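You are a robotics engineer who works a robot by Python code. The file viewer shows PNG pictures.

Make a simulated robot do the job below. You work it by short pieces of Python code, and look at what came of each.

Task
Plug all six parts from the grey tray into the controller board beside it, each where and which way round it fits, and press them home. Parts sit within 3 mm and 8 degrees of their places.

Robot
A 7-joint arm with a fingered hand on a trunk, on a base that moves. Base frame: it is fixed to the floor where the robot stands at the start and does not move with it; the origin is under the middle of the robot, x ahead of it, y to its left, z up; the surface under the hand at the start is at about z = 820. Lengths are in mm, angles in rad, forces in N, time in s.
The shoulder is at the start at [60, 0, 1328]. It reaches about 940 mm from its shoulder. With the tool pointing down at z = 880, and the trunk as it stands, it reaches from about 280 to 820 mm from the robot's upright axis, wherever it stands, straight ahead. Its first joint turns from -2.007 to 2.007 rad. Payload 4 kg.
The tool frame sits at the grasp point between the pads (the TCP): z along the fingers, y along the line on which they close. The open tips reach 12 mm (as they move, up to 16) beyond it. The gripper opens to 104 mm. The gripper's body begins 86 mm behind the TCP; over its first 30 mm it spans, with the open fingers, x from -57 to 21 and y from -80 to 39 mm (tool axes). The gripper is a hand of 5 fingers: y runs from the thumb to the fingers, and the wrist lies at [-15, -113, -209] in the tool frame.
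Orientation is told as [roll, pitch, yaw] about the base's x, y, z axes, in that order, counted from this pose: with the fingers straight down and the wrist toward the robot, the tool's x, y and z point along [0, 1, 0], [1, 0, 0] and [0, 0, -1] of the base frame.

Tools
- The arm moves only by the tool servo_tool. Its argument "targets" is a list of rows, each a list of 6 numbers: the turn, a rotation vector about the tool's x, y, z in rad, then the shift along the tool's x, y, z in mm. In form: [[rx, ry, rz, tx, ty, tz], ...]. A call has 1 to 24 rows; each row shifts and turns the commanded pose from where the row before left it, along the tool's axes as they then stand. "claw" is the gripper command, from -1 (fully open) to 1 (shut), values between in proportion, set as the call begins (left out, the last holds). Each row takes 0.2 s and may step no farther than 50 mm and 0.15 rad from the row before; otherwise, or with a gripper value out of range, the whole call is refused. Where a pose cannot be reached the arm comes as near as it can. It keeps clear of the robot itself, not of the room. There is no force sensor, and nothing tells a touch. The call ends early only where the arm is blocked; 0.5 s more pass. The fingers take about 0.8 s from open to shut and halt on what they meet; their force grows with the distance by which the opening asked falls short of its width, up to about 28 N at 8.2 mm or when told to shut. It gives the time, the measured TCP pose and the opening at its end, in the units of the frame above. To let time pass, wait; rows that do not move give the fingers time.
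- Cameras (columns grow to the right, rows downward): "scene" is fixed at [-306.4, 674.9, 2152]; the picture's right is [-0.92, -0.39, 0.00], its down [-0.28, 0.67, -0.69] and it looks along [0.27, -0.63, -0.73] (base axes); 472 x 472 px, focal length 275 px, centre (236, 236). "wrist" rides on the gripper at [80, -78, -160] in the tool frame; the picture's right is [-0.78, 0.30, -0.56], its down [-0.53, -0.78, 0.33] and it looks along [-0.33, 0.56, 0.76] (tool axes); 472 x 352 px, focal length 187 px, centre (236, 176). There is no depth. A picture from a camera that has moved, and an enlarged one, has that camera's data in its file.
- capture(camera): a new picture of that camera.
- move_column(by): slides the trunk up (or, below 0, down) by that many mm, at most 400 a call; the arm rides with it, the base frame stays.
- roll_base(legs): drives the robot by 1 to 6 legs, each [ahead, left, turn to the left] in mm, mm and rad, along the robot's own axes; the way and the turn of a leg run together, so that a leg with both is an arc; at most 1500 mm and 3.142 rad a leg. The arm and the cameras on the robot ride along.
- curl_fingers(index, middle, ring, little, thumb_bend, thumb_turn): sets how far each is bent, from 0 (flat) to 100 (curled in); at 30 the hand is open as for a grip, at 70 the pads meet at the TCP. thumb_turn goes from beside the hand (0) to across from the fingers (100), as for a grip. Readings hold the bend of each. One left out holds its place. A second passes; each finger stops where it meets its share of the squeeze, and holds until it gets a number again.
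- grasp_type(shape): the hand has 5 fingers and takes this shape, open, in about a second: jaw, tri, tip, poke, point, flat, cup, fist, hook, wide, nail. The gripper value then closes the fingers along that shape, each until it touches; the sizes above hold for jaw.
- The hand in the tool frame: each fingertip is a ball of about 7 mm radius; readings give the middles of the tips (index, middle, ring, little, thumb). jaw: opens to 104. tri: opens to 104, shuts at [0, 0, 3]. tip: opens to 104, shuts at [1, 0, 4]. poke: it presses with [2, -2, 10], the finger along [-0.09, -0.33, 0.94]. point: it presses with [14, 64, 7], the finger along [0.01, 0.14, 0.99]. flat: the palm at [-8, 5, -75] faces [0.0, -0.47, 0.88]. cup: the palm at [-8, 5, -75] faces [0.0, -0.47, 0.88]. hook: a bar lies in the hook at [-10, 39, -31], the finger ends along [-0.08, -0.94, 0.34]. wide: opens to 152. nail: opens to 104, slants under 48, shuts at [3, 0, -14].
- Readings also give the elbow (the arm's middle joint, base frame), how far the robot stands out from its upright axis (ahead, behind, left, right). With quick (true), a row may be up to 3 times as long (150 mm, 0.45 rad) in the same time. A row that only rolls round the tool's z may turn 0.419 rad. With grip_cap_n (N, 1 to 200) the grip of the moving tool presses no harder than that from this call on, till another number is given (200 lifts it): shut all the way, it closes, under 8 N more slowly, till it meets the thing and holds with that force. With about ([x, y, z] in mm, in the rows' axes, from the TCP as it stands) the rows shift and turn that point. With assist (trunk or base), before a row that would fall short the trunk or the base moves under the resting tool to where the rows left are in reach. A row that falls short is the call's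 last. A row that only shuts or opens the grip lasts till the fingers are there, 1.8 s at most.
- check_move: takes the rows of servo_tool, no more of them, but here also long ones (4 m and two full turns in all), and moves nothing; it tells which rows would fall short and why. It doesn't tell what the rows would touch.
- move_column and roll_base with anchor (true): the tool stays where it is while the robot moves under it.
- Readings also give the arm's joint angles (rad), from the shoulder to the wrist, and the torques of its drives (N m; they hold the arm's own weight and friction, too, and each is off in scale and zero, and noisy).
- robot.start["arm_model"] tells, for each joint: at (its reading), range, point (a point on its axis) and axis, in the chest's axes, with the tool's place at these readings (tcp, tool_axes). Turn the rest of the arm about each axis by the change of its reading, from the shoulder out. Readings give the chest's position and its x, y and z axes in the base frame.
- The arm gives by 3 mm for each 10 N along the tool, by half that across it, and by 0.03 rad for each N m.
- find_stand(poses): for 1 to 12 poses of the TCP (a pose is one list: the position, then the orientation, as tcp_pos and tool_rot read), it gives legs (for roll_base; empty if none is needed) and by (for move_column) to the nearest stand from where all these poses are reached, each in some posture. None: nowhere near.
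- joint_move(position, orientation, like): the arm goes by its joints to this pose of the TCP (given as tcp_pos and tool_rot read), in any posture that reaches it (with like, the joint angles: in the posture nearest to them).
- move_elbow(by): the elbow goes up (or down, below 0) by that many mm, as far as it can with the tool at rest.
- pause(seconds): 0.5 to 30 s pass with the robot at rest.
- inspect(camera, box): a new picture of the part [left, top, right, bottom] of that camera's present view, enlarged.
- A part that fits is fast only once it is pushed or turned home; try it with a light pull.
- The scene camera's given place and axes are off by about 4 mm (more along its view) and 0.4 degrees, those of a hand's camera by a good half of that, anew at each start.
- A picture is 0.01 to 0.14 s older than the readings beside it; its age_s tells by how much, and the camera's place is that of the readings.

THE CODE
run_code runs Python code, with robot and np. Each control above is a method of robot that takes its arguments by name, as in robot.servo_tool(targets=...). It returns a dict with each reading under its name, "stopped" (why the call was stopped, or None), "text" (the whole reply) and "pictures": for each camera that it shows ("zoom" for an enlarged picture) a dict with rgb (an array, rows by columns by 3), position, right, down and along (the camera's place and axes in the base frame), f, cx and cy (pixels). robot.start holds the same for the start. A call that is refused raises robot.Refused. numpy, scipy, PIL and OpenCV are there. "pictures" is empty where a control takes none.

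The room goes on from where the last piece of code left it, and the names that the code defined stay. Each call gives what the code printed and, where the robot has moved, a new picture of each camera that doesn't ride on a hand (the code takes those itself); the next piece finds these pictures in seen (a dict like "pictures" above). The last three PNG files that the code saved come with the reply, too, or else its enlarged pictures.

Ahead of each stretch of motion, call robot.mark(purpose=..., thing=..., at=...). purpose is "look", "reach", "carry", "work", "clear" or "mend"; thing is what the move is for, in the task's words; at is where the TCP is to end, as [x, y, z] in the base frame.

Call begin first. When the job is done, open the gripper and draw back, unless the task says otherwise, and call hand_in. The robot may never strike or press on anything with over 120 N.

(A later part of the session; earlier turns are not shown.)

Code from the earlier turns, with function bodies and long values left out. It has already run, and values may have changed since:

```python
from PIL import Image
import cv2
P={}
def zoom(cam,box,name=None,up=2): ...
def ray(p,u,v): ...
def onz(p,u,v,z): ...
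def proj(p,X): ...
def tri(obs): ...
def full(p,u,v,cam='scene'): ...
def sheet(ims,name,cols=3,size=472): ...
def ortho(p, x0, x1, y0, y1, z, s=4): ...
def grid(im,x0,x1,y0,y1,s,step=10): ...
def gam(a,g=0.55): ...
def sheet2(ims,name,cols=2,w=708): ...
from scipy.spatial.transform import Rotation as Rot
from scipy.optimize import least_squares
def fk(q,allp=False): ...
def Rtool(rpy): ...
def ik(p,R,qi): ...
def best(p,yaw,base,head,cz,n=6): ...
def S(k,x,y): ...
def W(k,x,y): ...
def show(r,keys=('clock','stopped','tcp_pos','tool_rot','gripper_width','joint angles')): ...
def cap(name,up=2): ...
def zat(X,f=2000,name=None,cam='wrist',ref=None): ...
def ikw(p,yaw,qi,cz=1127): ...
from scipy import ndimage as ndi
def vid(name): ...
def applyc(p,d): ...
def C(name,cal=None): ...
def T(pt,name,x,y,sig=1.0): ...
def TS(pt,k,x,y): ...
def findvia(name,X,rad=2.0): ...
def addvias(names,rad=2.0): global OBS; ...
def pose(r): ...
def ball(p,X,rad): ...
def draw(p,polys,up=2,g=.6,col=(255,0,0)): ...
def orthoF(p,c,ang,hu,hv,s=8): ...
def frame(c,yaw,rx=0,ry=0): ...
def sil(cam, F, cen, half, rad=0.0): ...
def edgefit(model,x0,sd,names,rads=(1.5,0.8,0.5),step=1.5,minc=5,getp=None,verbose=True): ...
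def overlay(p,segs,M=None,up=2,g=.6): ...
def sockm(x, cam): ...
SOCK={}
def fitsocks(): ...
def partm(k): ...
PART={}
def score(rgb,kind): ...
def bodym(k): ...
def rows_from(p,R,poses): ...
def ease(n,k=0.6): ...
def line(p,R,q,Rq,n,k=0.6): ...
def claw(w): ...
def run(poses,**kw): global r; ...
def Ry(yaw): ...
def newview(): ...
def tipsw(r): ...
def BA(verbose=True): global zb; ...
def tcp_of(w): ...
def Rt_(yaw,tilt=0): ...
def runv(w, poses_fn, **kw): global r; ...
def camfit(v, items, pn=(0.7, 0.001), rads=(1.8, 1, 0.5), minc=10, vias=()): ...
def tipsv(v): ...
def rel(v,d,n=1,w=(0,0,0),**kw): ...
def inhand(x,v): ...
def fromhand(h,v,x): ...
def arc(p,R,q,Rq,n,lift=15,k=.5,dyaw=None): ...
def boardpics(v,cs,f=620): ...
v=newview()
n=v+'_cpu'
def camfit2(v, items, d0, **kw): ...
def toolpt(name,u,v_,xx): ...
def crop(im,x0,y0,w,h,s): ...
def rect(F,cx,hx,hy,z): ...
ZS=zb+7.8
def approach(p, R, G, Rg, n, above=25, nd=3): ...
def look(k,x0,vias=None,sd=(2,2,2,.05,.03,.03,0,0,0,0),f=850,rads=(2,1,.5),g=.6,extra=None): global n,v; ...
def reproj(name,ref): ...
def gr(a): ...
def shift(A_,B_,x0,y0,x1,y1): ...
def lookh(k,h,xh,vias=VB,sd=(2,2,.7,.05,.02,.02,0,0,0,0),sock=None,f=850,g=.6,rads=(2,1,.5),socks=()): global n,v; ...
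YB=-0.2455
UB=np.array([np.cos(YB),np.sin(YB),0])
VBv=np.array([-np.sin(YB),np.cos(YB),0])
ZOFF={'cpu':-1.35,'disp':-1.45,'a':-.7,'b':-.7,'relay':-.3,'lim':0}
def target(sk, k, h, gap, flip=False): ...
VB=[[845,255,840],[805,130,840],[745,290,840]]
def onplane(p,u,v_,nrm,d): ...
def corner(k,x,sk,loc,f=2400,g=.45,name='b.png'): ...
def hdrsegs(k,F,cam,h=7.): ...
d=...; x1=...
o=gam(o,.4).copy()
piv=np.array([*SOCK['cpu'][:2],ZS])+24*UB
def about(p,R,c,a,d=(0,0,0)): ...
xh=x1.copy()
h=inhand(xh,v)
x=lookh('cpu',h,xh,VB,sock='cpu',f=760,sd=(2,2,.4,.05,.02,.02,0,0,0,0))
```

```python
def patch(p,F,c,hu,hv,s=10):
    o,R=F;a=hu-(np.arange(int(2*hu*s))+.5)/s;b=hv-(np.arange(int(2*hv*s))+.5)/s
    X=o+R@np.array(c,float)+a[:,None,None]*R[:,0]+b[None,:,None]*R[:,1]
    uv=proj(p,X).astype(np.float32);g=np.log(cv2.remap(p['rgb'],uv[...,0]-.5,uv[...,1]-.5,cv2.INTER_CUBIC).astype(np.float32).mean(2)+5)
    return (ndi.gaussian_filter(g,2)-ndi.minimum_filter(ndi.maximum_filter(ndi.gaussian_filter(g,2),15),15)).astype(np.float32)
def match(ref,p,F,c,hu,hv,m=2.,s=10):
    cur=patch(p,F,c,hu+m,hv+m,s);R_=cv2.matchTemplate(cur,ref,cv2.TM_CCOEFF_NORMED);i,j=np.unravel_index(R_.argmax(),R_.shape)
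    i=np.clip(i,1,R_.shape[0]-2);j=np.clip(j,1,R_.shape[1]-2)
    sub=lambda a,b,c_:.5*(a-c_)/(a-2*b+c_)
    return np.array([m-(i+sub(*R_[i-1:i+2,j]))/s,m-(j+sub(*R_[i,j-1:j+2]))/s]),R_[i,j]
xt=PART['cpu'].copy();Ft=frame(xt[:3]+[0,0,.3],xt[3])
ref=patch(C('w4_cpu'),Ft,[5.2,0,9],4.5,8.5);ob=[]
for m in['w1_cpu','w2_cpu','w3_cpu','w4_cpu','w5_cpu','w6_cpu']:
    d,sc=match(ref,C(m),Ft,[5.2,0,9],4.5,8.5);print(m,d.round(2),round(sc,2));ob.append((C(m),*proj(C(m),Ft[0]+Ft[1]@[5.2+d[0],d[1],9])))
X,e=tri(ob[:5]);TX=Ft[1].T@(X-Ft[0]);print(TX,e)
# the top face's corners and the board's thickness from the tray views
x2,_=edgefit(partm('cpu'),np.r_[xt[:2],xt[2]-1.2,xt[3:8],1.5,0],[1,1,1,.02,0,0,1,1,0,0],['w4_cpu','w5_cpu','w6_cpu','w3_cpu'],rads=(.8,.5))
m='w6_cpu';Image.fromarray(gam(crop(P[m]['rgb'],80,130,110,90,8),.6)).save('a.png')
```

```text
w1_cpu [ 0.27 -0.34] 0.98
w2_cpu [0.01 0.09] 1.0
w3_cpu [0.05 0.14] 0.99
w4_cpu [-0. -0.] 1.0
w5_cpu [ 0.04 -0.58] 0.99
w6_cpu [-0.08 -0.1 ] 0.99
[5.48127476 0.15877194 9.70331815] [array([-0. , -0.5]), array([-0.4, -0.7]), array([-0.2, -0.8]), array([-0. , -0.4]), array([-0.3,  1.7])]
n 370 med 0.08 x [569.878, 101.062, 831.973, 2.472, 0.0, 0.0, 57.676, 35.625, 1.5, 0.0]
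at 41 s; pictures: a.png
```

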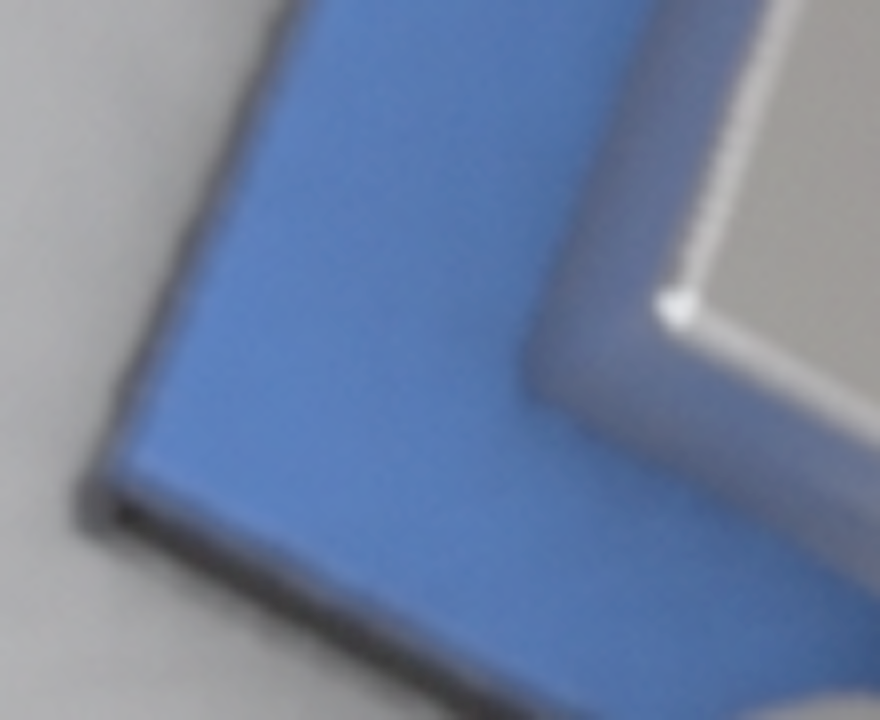

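```python
X,e=tri(ob[:4]);TX=Ft[1].T@(X-Ft[0]);print(TX,e)
TX=np.array([5.25,.08,9.15])
def fit6(k,x0,names,sd,pts=(),rads=(1,.6,.4),minc=6):
    # edges plus tracked points (local point, picture, uv)
    x=np.array(x0,float);sd=np.array(sd,float);model=partm(k)
    for rad in rads:
        z_=np.zeros(len(x));z_[0]=1e-6
        _,M=edgefit(model,x,z_,names,rads=(rad,),minc=minc,verbose=False)
        D=[(C(m),[kk for kk,_ in M[m]],np.array([ray(C(m),*uv) for _,uv in M[m]])) for m in names if M[m]]
        def f(y):
            xx=x.copy();xx[:6]=x0[:6]+y*sd;res=[]
            for p,ks,dd in D:
                E={e[0]:e for e in model(xx,p['position'])}
                A=np.array([E[kk][1] for kk in ks]);B=np.array([E[kk][2] for kk in ks])
                nn=np.cross(dd,B-A);nn/=np.linalg.norm(nn,axis=1)[:,None];res.append(((A-p['position'])*nn).sum(1)/.15)
            e=np.concatenate(res);e=np.sign(e)*np.sqrt(np.log1p(e**2));o,R=frame(xx[:3],*xx[3:6])
            pe=[(proj(C(m),o+R@L)-uv)/C(m)['f']*200/.05 for L,m,uv in pts]
            return np.concatenate([e,y]+pe)
        s=least_squares(f,(x[:6]-x0[:6])/sd);x[:6]=x0[:6]+s.x*sd
    return x,np.sqrt(np.diag(np.linalg.inv(s.jac.T@s.jac)))*sd
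def textpt(m,x):
    o,R=frame(x[:3],*x[3:6]);F=(o+R[:,2]*x[8],R);d,sc=match(ref,C(m),F,[5.2,0,9],4.5,8.5)
    return (TX+[0,0,x[8]],m,proj(C(m),F[0]+R@[5.2+d[0],d[1],9])),sc
for w,zz,ry in[('w19',9.3,0),('w20',6.5,.03),('w21',5.8,.04)]:
    x0=x.copy();x0[2]=ZS+zz;x0[4:6]=[0,ry];x0[6:9]=[57.75,35.75,1.4]
    if w=='w19':x0[:2]+=(-1.4*UB)[:2]
    pt,sc=textpt(w+'_cpu',x0)
    y,s=fit6('cpu',x0,[w+'_cpu',w+'_z'],[2,2,1,.05,.05,.05],[pt])
    o,R=frame(y[:3],*y[3:6]);S0=np.array([*SOCK['cpu'][:2],ZS])
    print(w,round(sc,2),'yaw,rx,ry',np.round([y[3]-YB,y[4],y[5]],4),'sd',s.round(3),'in hand',inhand(y,w)[0].round(2))
    for nm,L in[('long front',[25.5,14,-7]),('long back',[-25.5,14,-7]),('short front',[18.5,-14,-7]),('short back',[-18.5,-14,-7])]:
        d=o+R@L-S0;print('   ',nm,round(d@UB-L[0],2),round(d@VBv-L[1],2),round(d[2],2))
```

```text
[5.45502578 0.27104177 9.7078019 ] [array([ 0.4, -0. ]), array([ 0.1, -0.3]), array([-0.4, -0.2]), array([-0.1,  0.1])]
w19 0.97 yaw,rx,ry [ 0.0017  0.0143 -0.007 ] sd [0.167 0.128 0.303 0.004 0.004 0.008] in hand [-4.88 -1.18 10.81]
    long front -0.75 0.49 3.42
    long back -0.75 0.41 3.07
    short front -0.7 0.48 2.97
    short back -0.7 0.42 2.71
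w20 0.96 yaw,rx,ry [-0.0025  0.0224  0.0338] sd [0.16  0.13  0.311 0.004 0.004 0.008] in hand [-5.04 -1.43 10.86]
    long front 0.5 0.09 -0.74
    long back 0.53 0.2 0.98
    short front 0.43 0.11 -1.13
    short back 0.45 0.19 0.12
w21 0.96 yaw,rx,ry [-0.0015  0.0213  0.0503] sd [0.164 0.133 0.315 0.004 0.004 0.008] in hand [-5.   -1.42 10.53]
    long front 0.55 0.27 -1.61
    long back 0.62 0.32 0.96
    short front 0.51 0.28 -1.85
    short back 0.55 0.32 0.01
at 41 s; pictures: none, as the robot has not moved
```

```python
xh=y.copy();h=inhand(xh,v)
def aboutw(p,R,c,w,d=(0,0,0)):
    Z=Rot.from_rotvec(w).as_matrix();return c+Z@(p-c)+np.array(d,float),Z@R
c=y[:3].copy()
runv(v,lambda p,R:[aboutw(p,R,c,(-.04*VBv-.015*UB)*min(1,s*1.5),.3*UB-.2*VBv+[0,0,-4*s]) for s in(.25,.5,.75,1)])
def cpustate():
    global x,y,h,xh
    x=lookh('cpu',h,xh,VB,sock='cpu',f=760,sd=(2,2,.4,.05,.03,.03,0,0,0,0));corner('cpu',x,'cpu',[20,16,-4])
    pt,sc=textpt(n,x);y,s=fit6('cpu',x,[n,v+'_z'],[2,2,1,.05,.05,.05],[pt])
    o,R=frame(y[:3],*y[3:6]);S0=np.array([*SOCK['cpu'][:2],ZS])
    print(round(sc,2),'yaw,rx,ry',np.round([y[3]-YB,y[4],y[5]],4),'in hand',inhand(y,v)[0].round(2))
    for nm,L in[('long front',[25.5,14,-7]),('long back',[-25.5,14,-7]),('short front',[18.5,-14,-7]),('short back',[-18.5,-14,-7])]:
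        d=o+R@L-S0;print('   ',nm,round(d@UB-L[0],2),round(d@VBv-L[1],2),round(d[2],2))
    xh=y.copy();h=inhand(xh,v)
cpustate()
```

```text
{'clock': 41.7, 'stopped': None, 'tcp_pos': [832.2, 249.4, 863.1], 'tool_rot': [-0.001, -0.029, -1.841], 'gripper_width': 22.3, 'joint angles': [-0.07, 1.485, 0.696, 0.433, 1.805, -1.609, -1.119]}
 miss [-0.21  0.13  3.41] [ 1.   0.9 -1.4]
w22 cam [-1.32  0.36 -1.49] [-0.2 -0.  -0.2] n 0 vias 21 med 0.19 tcp [832.36 249.45 862.25]
w22 part [827.43, 251.9, 851.68] [-0.2409, 0.0128, 0.0287] n 52 in hand [-5.4  -1.36 10.54] moved [-0.408, 0.047, -0.008, 0.008, 0.006, 0.018] torq [2.1, -15.51, 2.21, -2.27, 0.01, 0.4, 0.04] tips [[9.0, 15.7, 2.9], [-7.6, 18.3, 4.1], [-0.1, -17.7, 3.4]]
  off socket u,v 0.71 0.08 underside over rim 4.92 yaw 0.0046
0.98 yaw,rx,ry [0.0005 0.0106 0.0397] in hand [-5.44 -1.35 10.62]
    long front 0.38 0.16 -3.02
    long back 0.42 0.13 -1.0
    short front 0.39 0.16 -3.04
    short back 0.42 0.13 -1.57
at 42 s; pictures: scene, a.png, b.png
```

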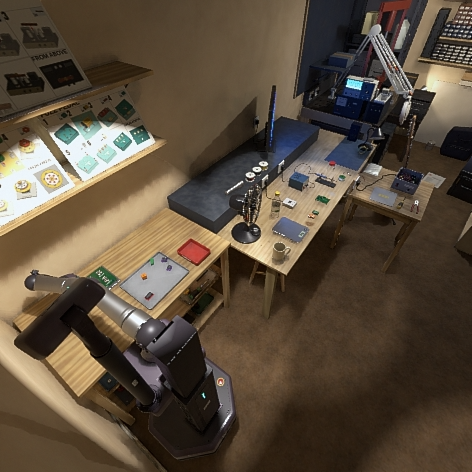

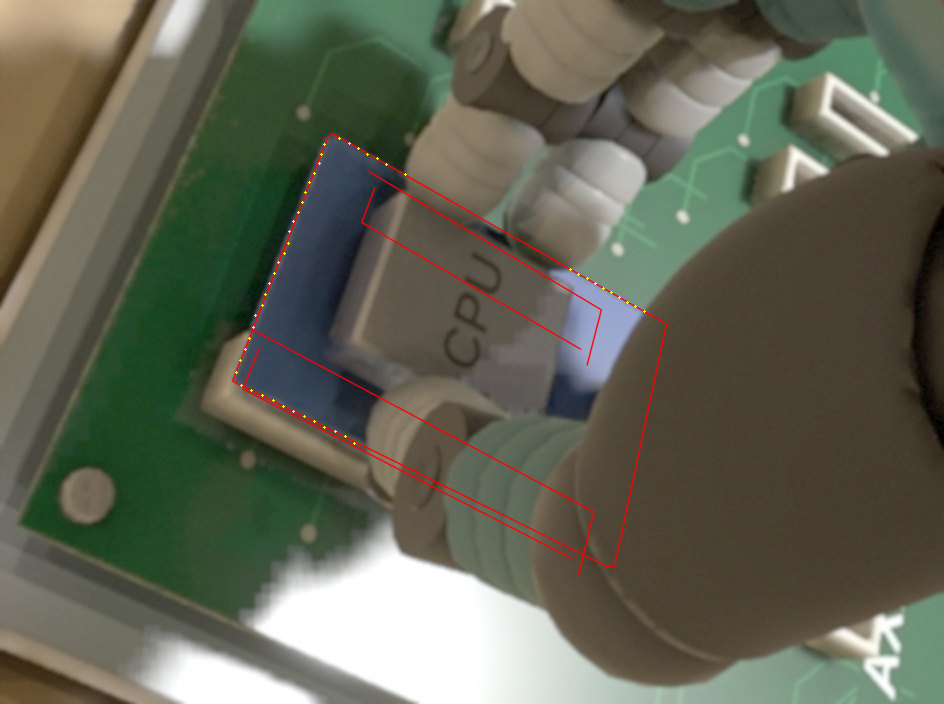

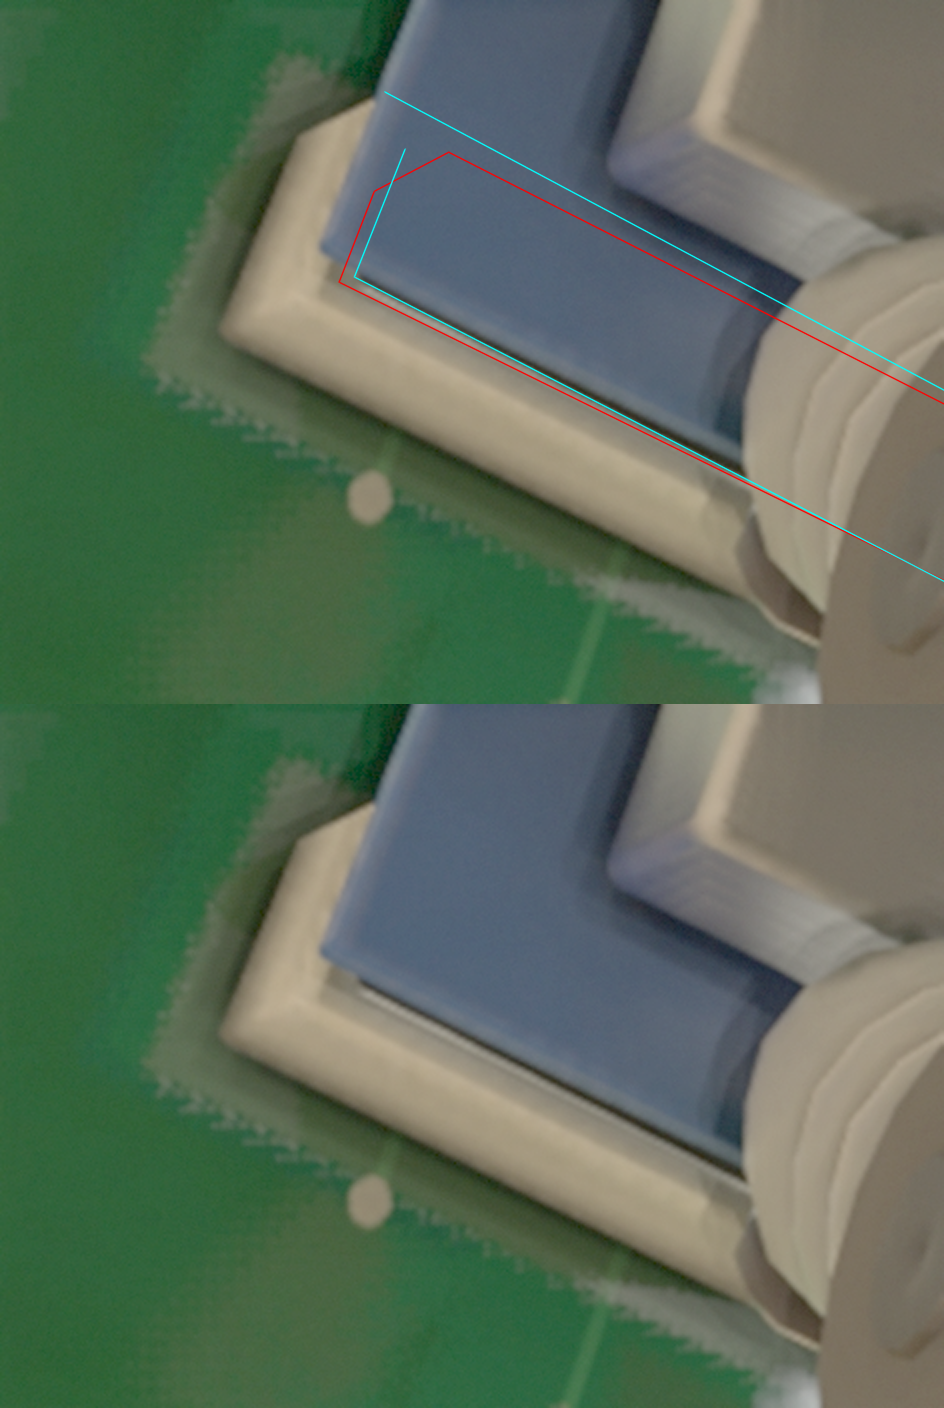

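```python
c=y[:3].copy()
runv(v,lambda p,R:[aboutw(p,R,c,(-.025*VBv)*s,[0,0,-8*s]) for s in(.2,.45,.7,.9,1)],claw=1,grip_cap_n=15)
cpustate()
```

```text
{'clock': 43.1, 'stopped': None, 'tcp_pos': [832.5, 249.0, 858.3], 'tool_rot': [0.029, -0.029, -1.842], 'gripper_width': 21.9, 'joint angles': [-0.049, 1.466, 0.696, 0.501, 1.796, -1.574, -1.061]}
 miss [ 0.4  -0.51  3.92] [-1.6 -3.9  0.3]
w23 cam [-0.9   0.49 -0.62] [-0.4  0.2 -0.6] n 0 vias 21 med 0.26 tcp [831.94 249.19 858.18]
w23 part [826.97, 251.91, 847.48] [-0.2441, -0.0071, -0.0055] n 53 in hand [-5.83 -1.58 10.5 ] moved [-0.317, 0.325, 0.101, 0.001, -0.018, -0.016] torq [2.79, -11.6, 2.52, 0.01, 0.84, 0.17, -0.05] tips [[8.0, 14.9, 2.7], [-7.6, 18.3, 4.1], [-1.0, -18.2, 2.7]]
  off socket u,v 0.26 -0.03 underside over rim 0.72 yaw 0.0014
0.98 yaw,rx,ry [-0.0013 -0.009   0.0029] in hand [-5.81 -1.63 10.47]
    long front 0.28 -0.08 -6.46
    long back 0.28 -0.01 -6.31
    short front 0.24 -0.07 -6.18
    short back 0.24 -0.02 -6.08
at 43 s; pictures: scene, a.png, b.png
```

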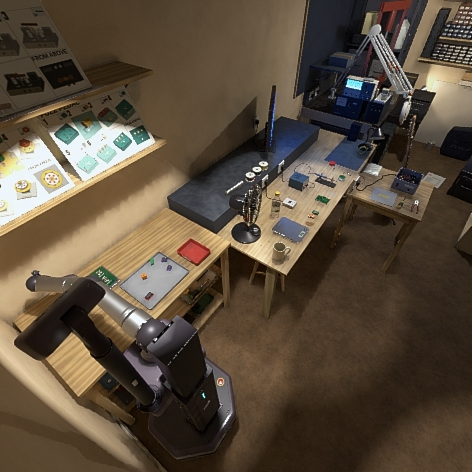

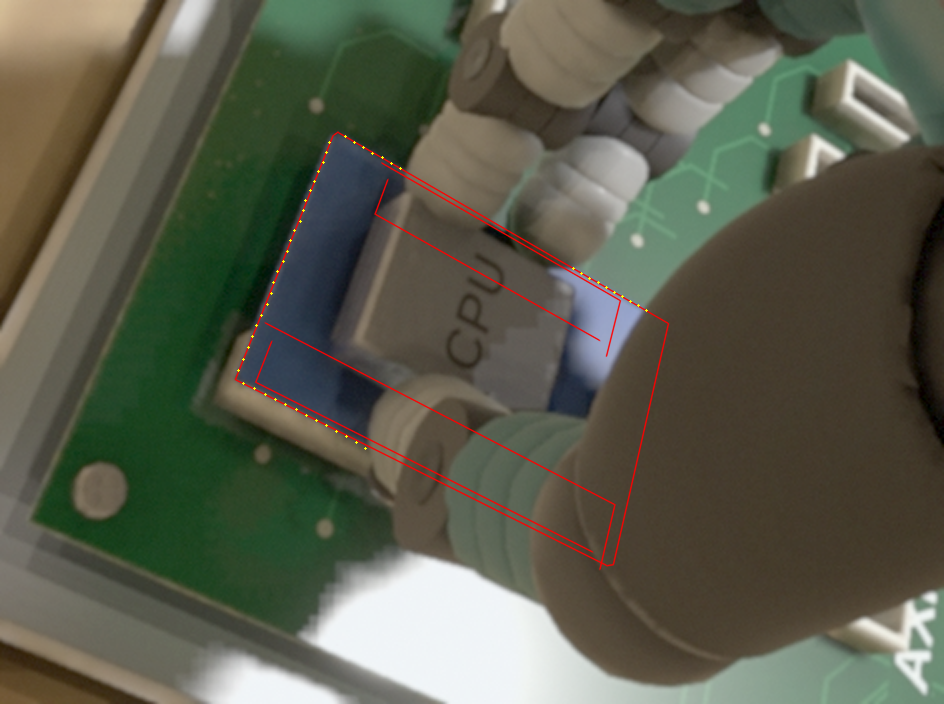

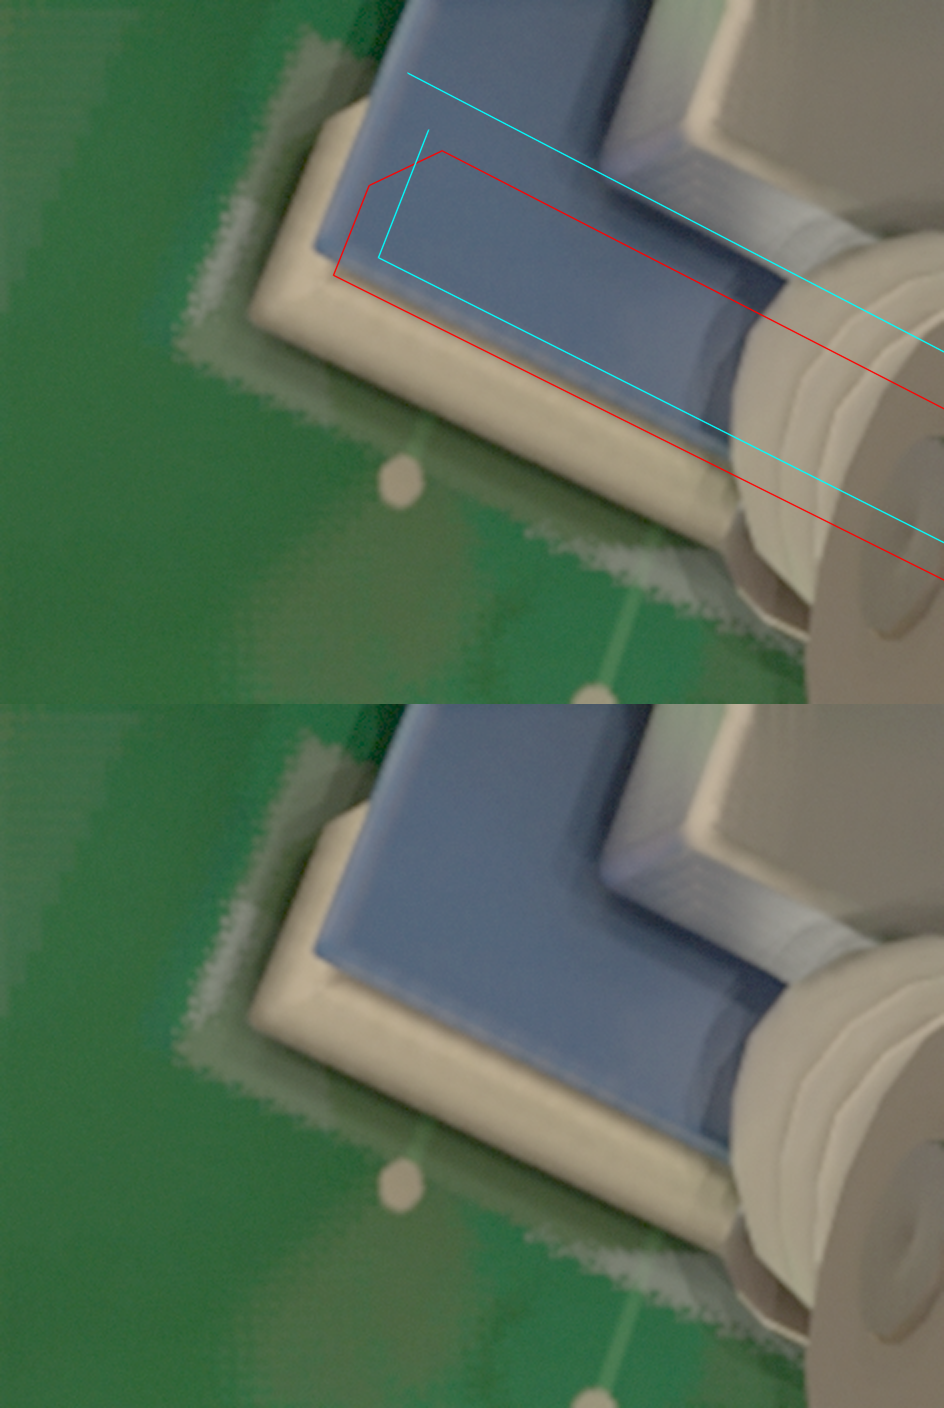

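```python
rel(v,[0,0,-6],3)
cpustate()
```

```text
{'clock': 44.1, 'stopped': None, 'tcp_pos': [832.6, 248.7, 858.1], 'tool_rot': [0.03, -0.027, -1.844], 'gripper_width': 22.3, 'joint angles': [-0.052, 1.475, 0.698, 0.483, 1.794, -1.574, -1.068]}
 miss [ 0.66 -0.49  5.92] [ 0.7 -0.9 -1.4]
w24 cam [-0.47  0.63 -0.28] [0.3 0.7 0.9] n 0 vias 20 med 0.34 tcp [832.07 248.88 858.13]
w24 part [827.19, 251.83, 847.5] [-0.2383, -0.0064, -0.0172] n 52 in hand [-5.84 -1.79 10.39] moved [0.008, 0.17, 0.076, 0.01, 0.001, -0.017] torq [3.12, -4.01, 2.25, 1.35, 1.56, 1.19, -0.15] tips [[7.9, 14.4, 2.5], [-8.8, 18.2, 3.9], [-0.8, -18.2, 1.7]]
  off socket u,v 0.49 -0.06 underside over rim 0.74 yaw 0.0072
0.98 yaw,rx,ry [ 0.0054 -0.0092 -0.0121] in hand [-5.69 -2.03 10.05]
    long front 0.65 0.25 -5.73
    long back 0.66 -0.03 -6.35
    short front 0.8 0.22 -5.56
    short back 0.81 0.01 -6.01
at 44 s; pictures: scene, a.png, b.png
```

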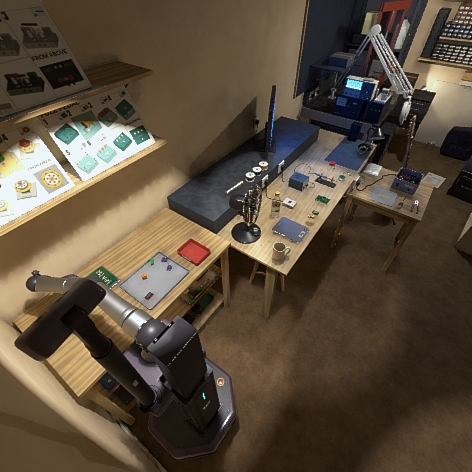

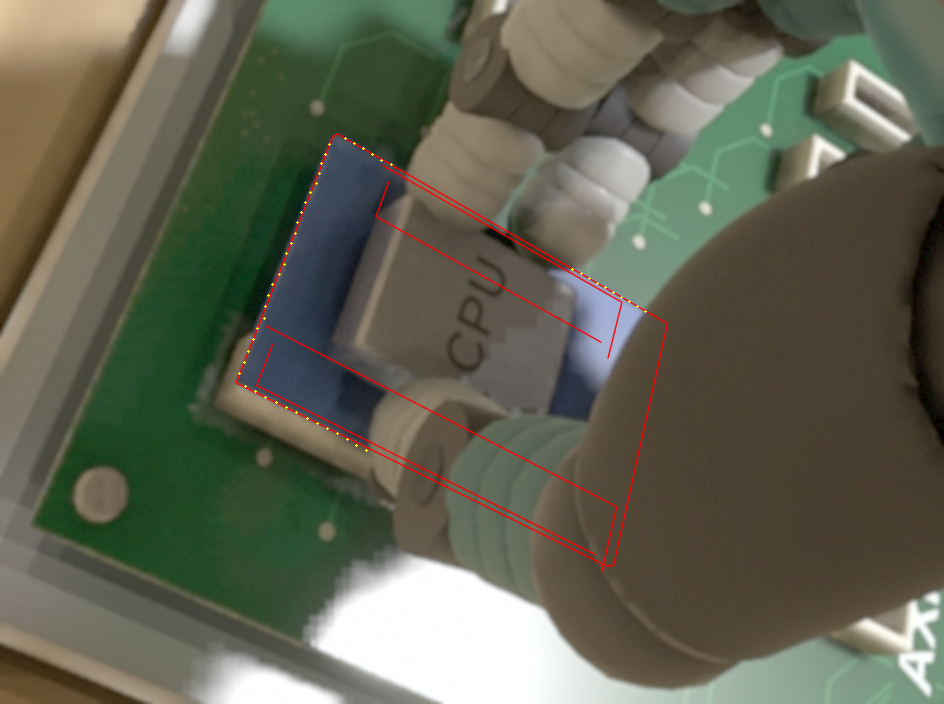

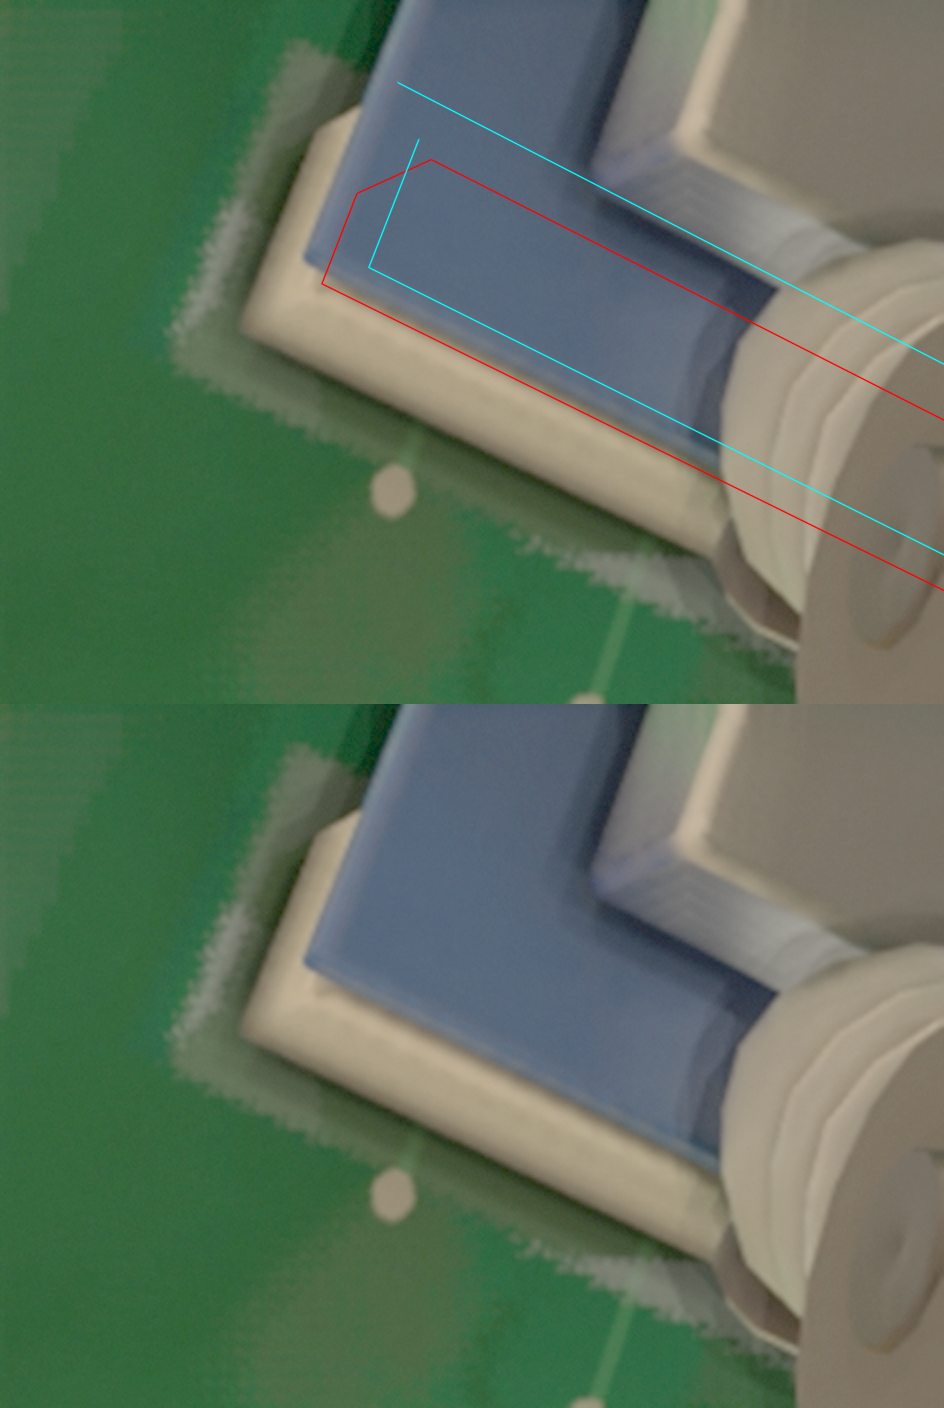

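```python
rel(v,[0,0,18.5],4)
cpustate()
```

```text
{'clock': 45.1, 'stopped': None, 'tcp_pos': [832.6, 249.3, 858.7], 'tool_rot': [0.022, -0.028, -1.841], 'gripper_width': 21.6, 'joint angles': [-0.045, 1.459, 0.7, 0.51, 1.798, -1.58, -1.065]}
 miss [  0.53   0.42 -17.93] [ 1.2 10.7  2.9]
w25 cam [-0.01 -0.01 -1.28] [-0.7 -0.2 -0.6] n 0 vias 21 med 0.32 tcp [831.97 249.5  858.53]
w25 part [827.49, 252.2, 848.3] [-0.2421, 0.0079, -0.005] n 53 in hand [-5.26 -1.68 10.07] moved [0.316, -0.443, 0.004, -0.005, 0.018, -0.003] torq [2.09, -24.01, 3.05, -4.5, -0.89, -0.63, 0.09] tips [[8.1, 14.9, 3.4], [-7.4, 18.8, 3.7], [-0.3, -18.0, 1.7]]
  off socket u,v 0.7 0.38 underside over rim 1.54 yaw 0.0034
0.98 yaw,rx,ry [ 0.0026 -0.0062 -0.0035] in hand [-5.36 -1.59 10.47]
    long front 0.6 0.3 -5.85
    long back 0.6 0.17 -6.04
    short front 0.67 0.28 -5.71
    short back 0.67 0.18 -5.84
at 45 s; pictures: scene, a.png, b.png
```

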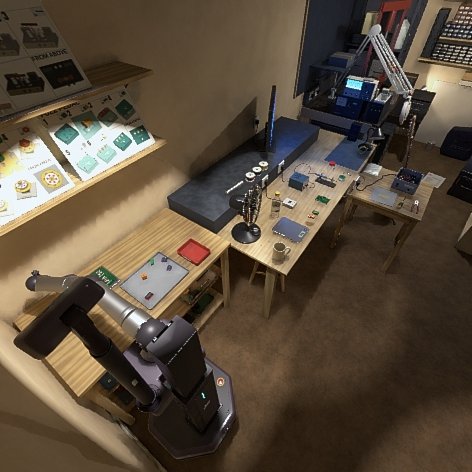

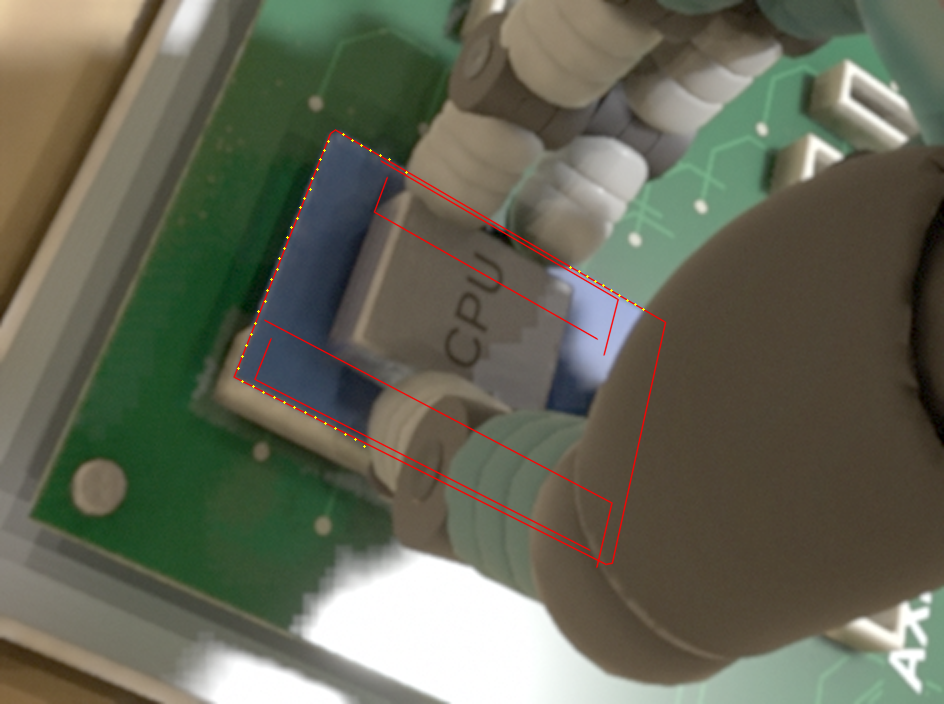

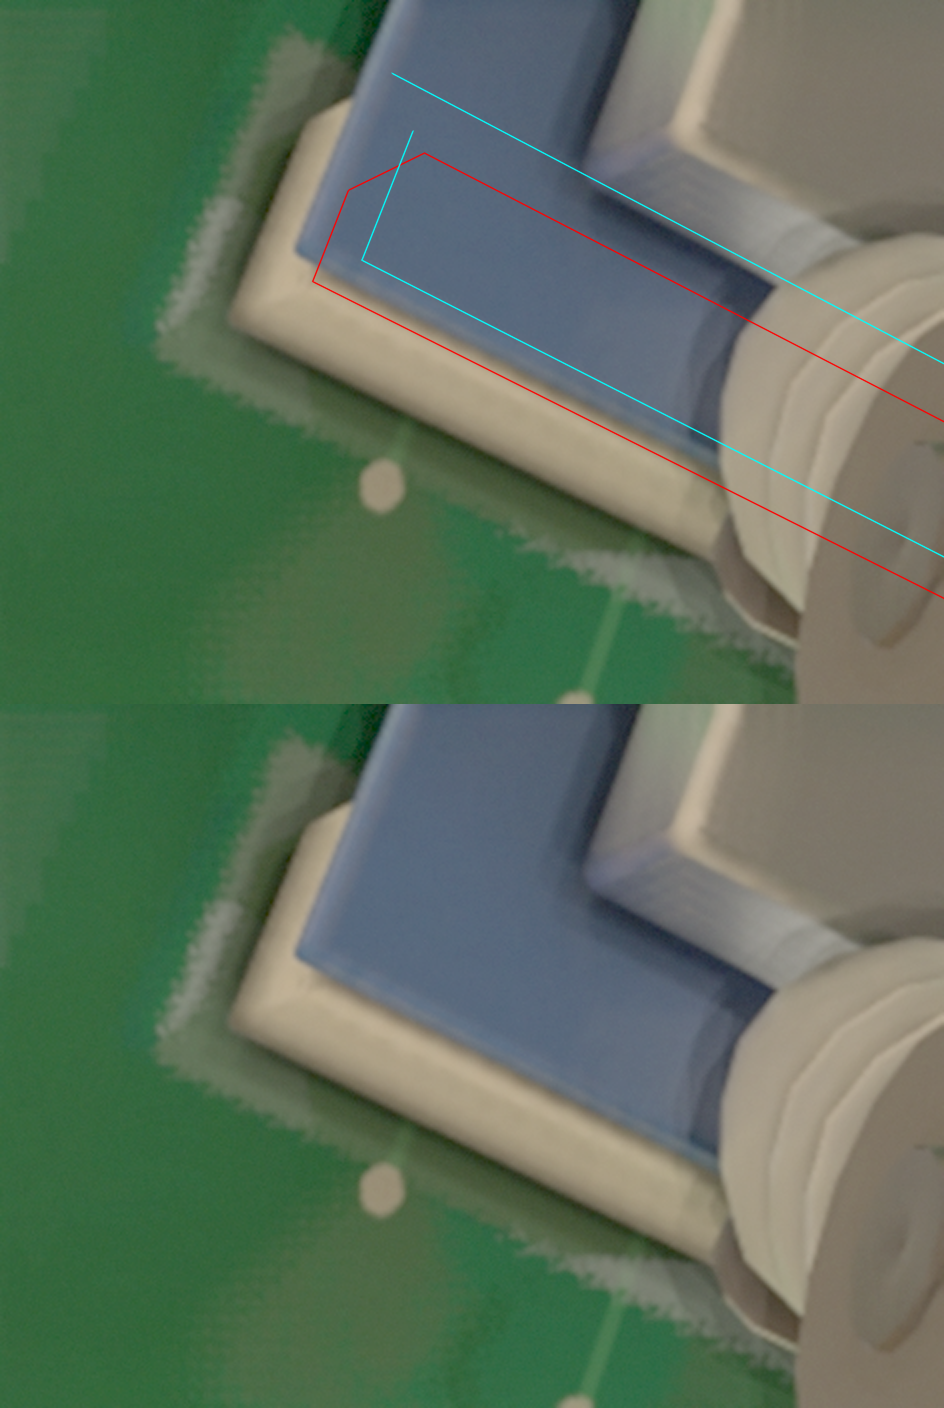

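```python
def travel(p,R,G,Rg,n,zc,rise=2,sink=3,dyaw=None):
    # up, across at height zc while turning, and down onto G, with rounded corners
    w=Rot.from_matrix(Rg@R.T).as_rotvec()
    if dyaw is not None and w[2]*dyaw<0: w=w*(1-2*np.pi/np.linalg.norm(w))
    ss=lambda t:(lambda t:3*t*t-2*t**3)(np.clip(t,0,1))
    out=[];m=n-rise-(sink-1)
    for i in range(1,n+1):
        t=np.clip((i-rise)/m,0,1);s=.5*t+.5*ss(t)
        z=p[2]+(zc-p[2])*ss(i/(rise+2.))+(G[2]-zc)*ss((i-(n-sink-2))/(sink+2.))
        q=p+(G-p)*s;q[2]=z;out.append((q,Rot.from_rotvec(w*s).as_matrix()@R))
    return out
def check(v,path):
    rows=np.array(rows_from(*tcp_of(v),path));print('max turn',np.linalg.norm(rows[:,:3],axis=1).max().round(3),'max step',np.linalg.norm(rows[:,3:],axis=1).max().round(1),robot.check_move(targets=rows.tolist())['text'].split('\n')[0])
k='disp';psi=PART[k][3]-np.pi;Rg=Rt_(psi,-.02);ZP=833.1
G=np.array([*PART[k][:2],ZP+10.0])+Ry(psi)@[.3,.9,0]
robot.mark(purpose='clear',thing='CPU module',at=[832,249,895])
r=robot.servo_tool(targets=[[0,0,0,0,0,0]],claw=claw(35));show(r)
path=travel(*tcp_of(v),G+[0,0,16],Rg,21,900,rise=2,sink=2);check(v,path)
robot.mark(purpose='reach',thing='display module',at=G.tolist())
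runv(v,lambda p,R:path)
v=newview();n=v+'_'+k;zat([*PART[k][:2],836],900,n,ref=P[v])
camfit(v,[(n,partm(k),PART[k])],rads=(2.5,1.5,.8,.5));p=C(n)
print(inhand(PART[k],v)[0],r['joint torques'])
x=PART[k]
Image.fromarray(overlay(p,partm(k)(x,p['position'])+hdrsegs(k,frame([x[0],x[1],831.6],x[3]),p['position']),g=.5)).save('a.png')
Image.fromarray(draw(zat(np.array([*x[:2],830])+Ry(psi)@[22,0,0],1500,ref=P[v]),[],g=.45)).save('b.png')
```

```text
{'clock': 46.6, 'stopped': None, 'tcp_pos': [832.9, 247.8, 859.9], 'tool_rot': [0.021, -0.026, -1.843], 'gripper_width': 35.4, 'joint angles': [-0.044, 1.456, 0.702, 0.511, 1.799, -1.58, -1.063]}
max turn 0.117 max step 28.3 every row is in reach
{'clock': 51.6, 'stopped': None, 'tcp_pos': [441.7, 129.2, 859.5], 'tool_rot': [-0.001, -0.026, -0.152], 'gripper_width': 35.4, 'joint angles': [1.553, 0.888, 0.846, 2.246, 0.194, -0.126, -1.321]}
 miss [ 0.48 -0.22  0.4 ] [-1.9 -5.8 -3.5]
w26 cam [-0.62 -0.13  0.76] [ 0.1 -0.4 -0.3] n 42 vias 0 med 0.39 tcp [441.22 127.77 858.39]
[ 1.33936083 -1.80368159 25.44300398] [0.92, -9.97, 5.3, -0.79, -0.04, -0.15, 0.05]
at 52 s; pictures: scene, a.png, b.png
```

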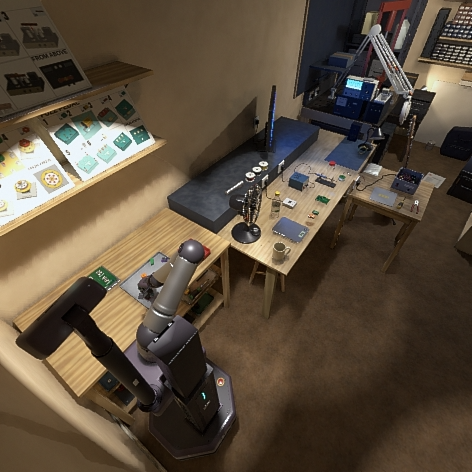

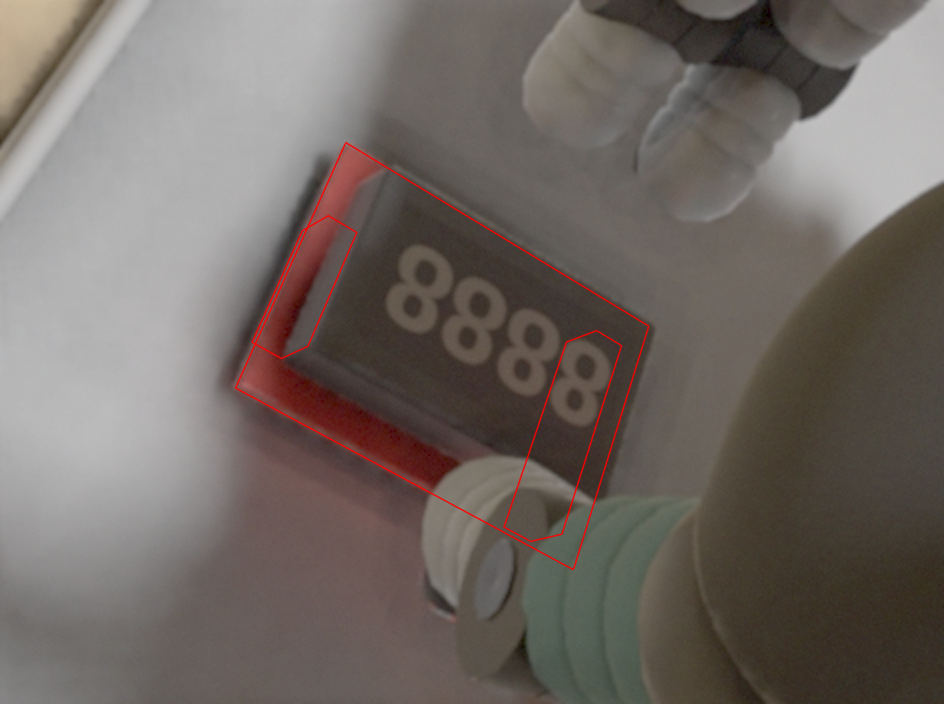

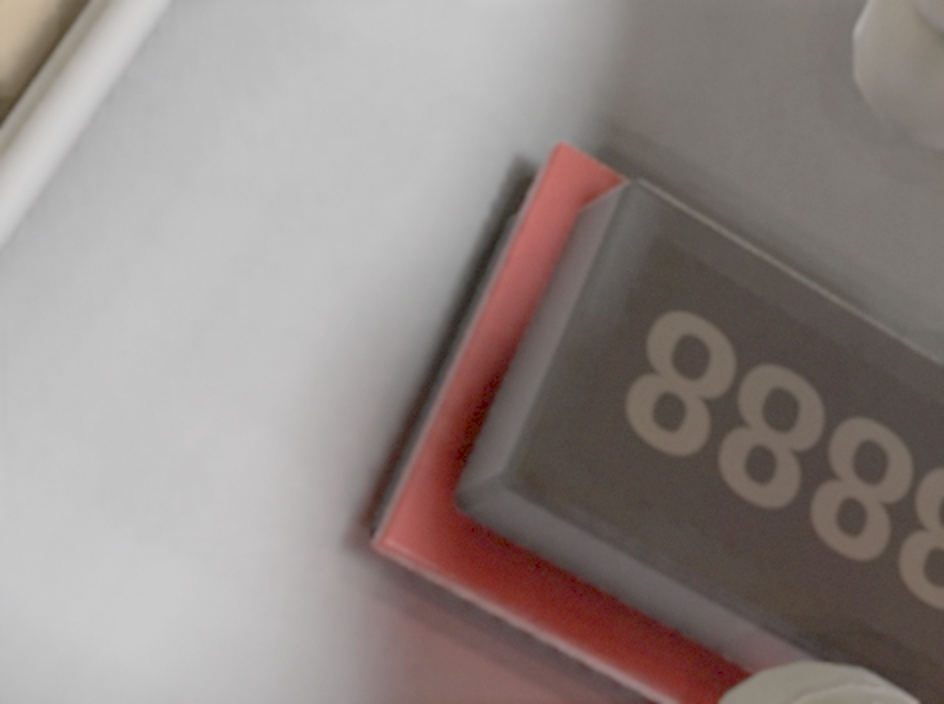

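```python
m=v+'_z';zat(np.array([*x[:2],829])+Ry(psi)@[22,0,0],1900,m,ref=P[v]);p=C(m)
o=orthoF(p,np.array([*x[:2],825])+Ry(psi)@[21,0,0],psi,22,8,25)
o=np.clip((o.astype(float)/255)**.5*330-20,0,255).astype(np.uint8)
for uu,c_ in[(12.8,(255,0,0)),(-12.8,(255,0,0)),(7.8,(0,255,255)),(-7.8,(0,255,255))]:cv2.line(o,(60,int((22-uu)*25)),(140,int((22-uu)*25)),c_,1)
Image.fromarray(o).save('a.png')
Image.fromarray(draw(p,[],up=3,g=.4)).save('b.png')
```

```text
at 52 s; pictures: a.png, b.png
```

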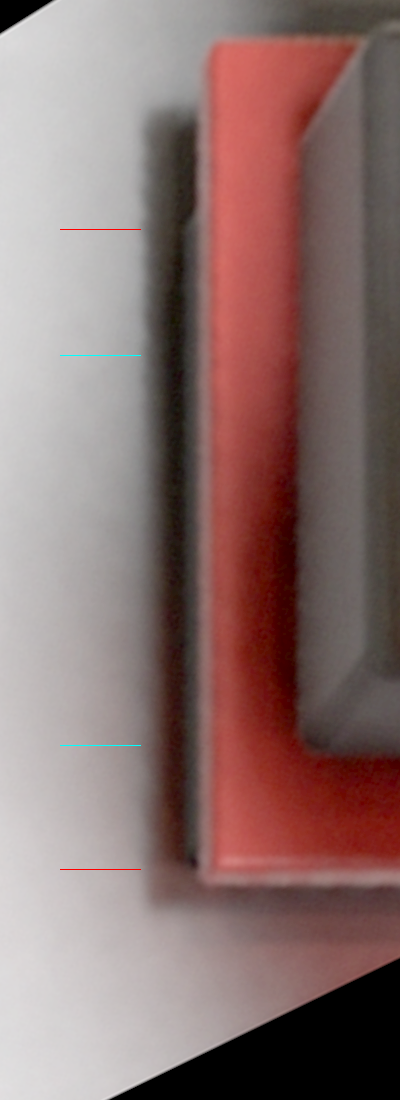

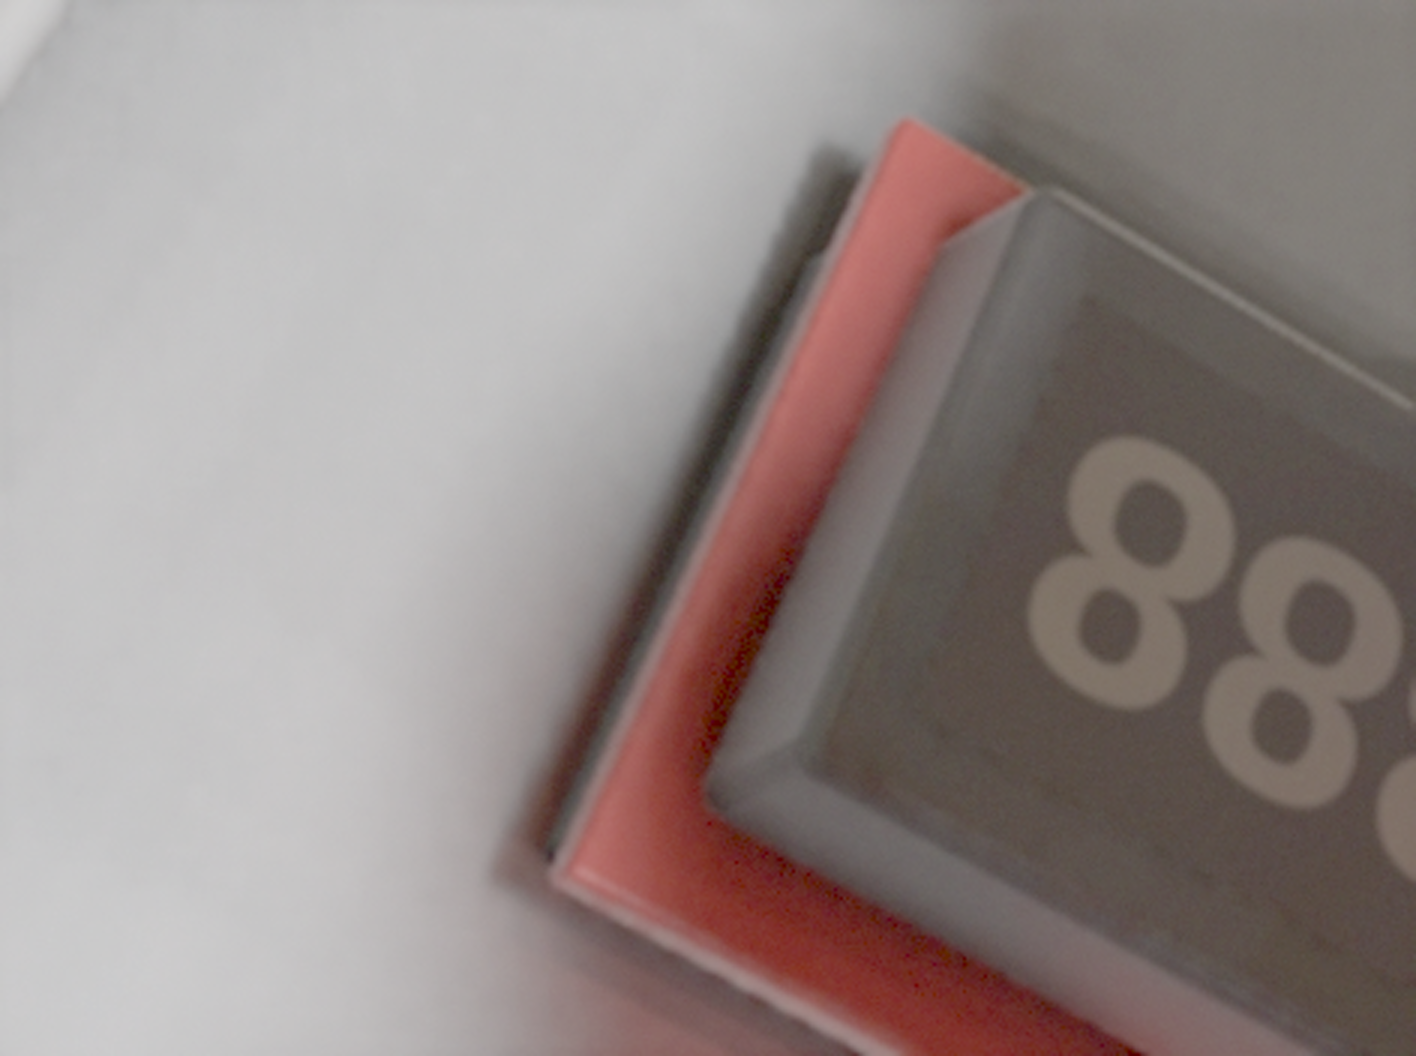

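```python
PART['disp'][3]-=np.pi   # 'up' now has the long row on its left
k='disp';psi=PART[k][3]+np.pi/2;Rg=Rt_(psi,-.015)
G=np.array([*PART[k][:2],ZP+9.6])+Ry(psi)@[.3,.9,0]
path=arc(*tcp_of(v),G+[0,0,14],Rg,14,lift=12);check(v,path)
robot.mark(purpose='reach',thing='display module',at=G.tolist())
runv(v,lambda p,R:path,claw=claw(51))
def pre(k,f=850,g=.5):
    global v,n
    v=newview();n=v+'_'+k;x=PART[k];zat([*x[:2],836+x[8]/2],f,n,ref=P[v])
    camfit(v,[(n,partm(k),x)],rads=(2.5,1.5,.8,.5));p=C(n);hh=inhand(x,v)
    print('in hand',hh[0].round(2),'torq',r['joint torques'],'tips',np.array(r['fingertips'])[[0,1,4]].tolist())
    Image.fromarray(overlay(p,partm(k)(x,p['position'])+hdrsegs(k,frame([x[0],x[1],831.6],x[3]),p['position']),g=g)).save('a.png')
pre(k)
```

```text
max turn 0.14 max step 2.4 every row is in reach
{'clock': 55.6, 'stopped': None, 'tcp_pos': [440.5, 133.3, 858.7], 'tool_rot': [0.001, -0.02, 1.425], 'gripper_width': 50.3, 'joint angles': [1.333, 1.105, 0.89, 1.693, -0.314, 1.108, -2.061]}
 miss [0.38 3.11 2.  ] [5.1 0.3 2.7]
w27 cam [-0.61 -0.94 -0.64] [ 0.5 -0.2  0.2] n 48 vias 0 med 0.26 tcp [440.03 132.56 858.95]
in hand [-0.79 -3.78 25.97] torq [0.96, -14.29, 7.21, -1.25, 0.75, 0.41, 0.1] tips [[8.4, 32.0, 4.3], [-9.5, 33.6, 4.8], [0.1, -34.7, 3.2]]
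at 56 s; pictures: scene, a.png
```

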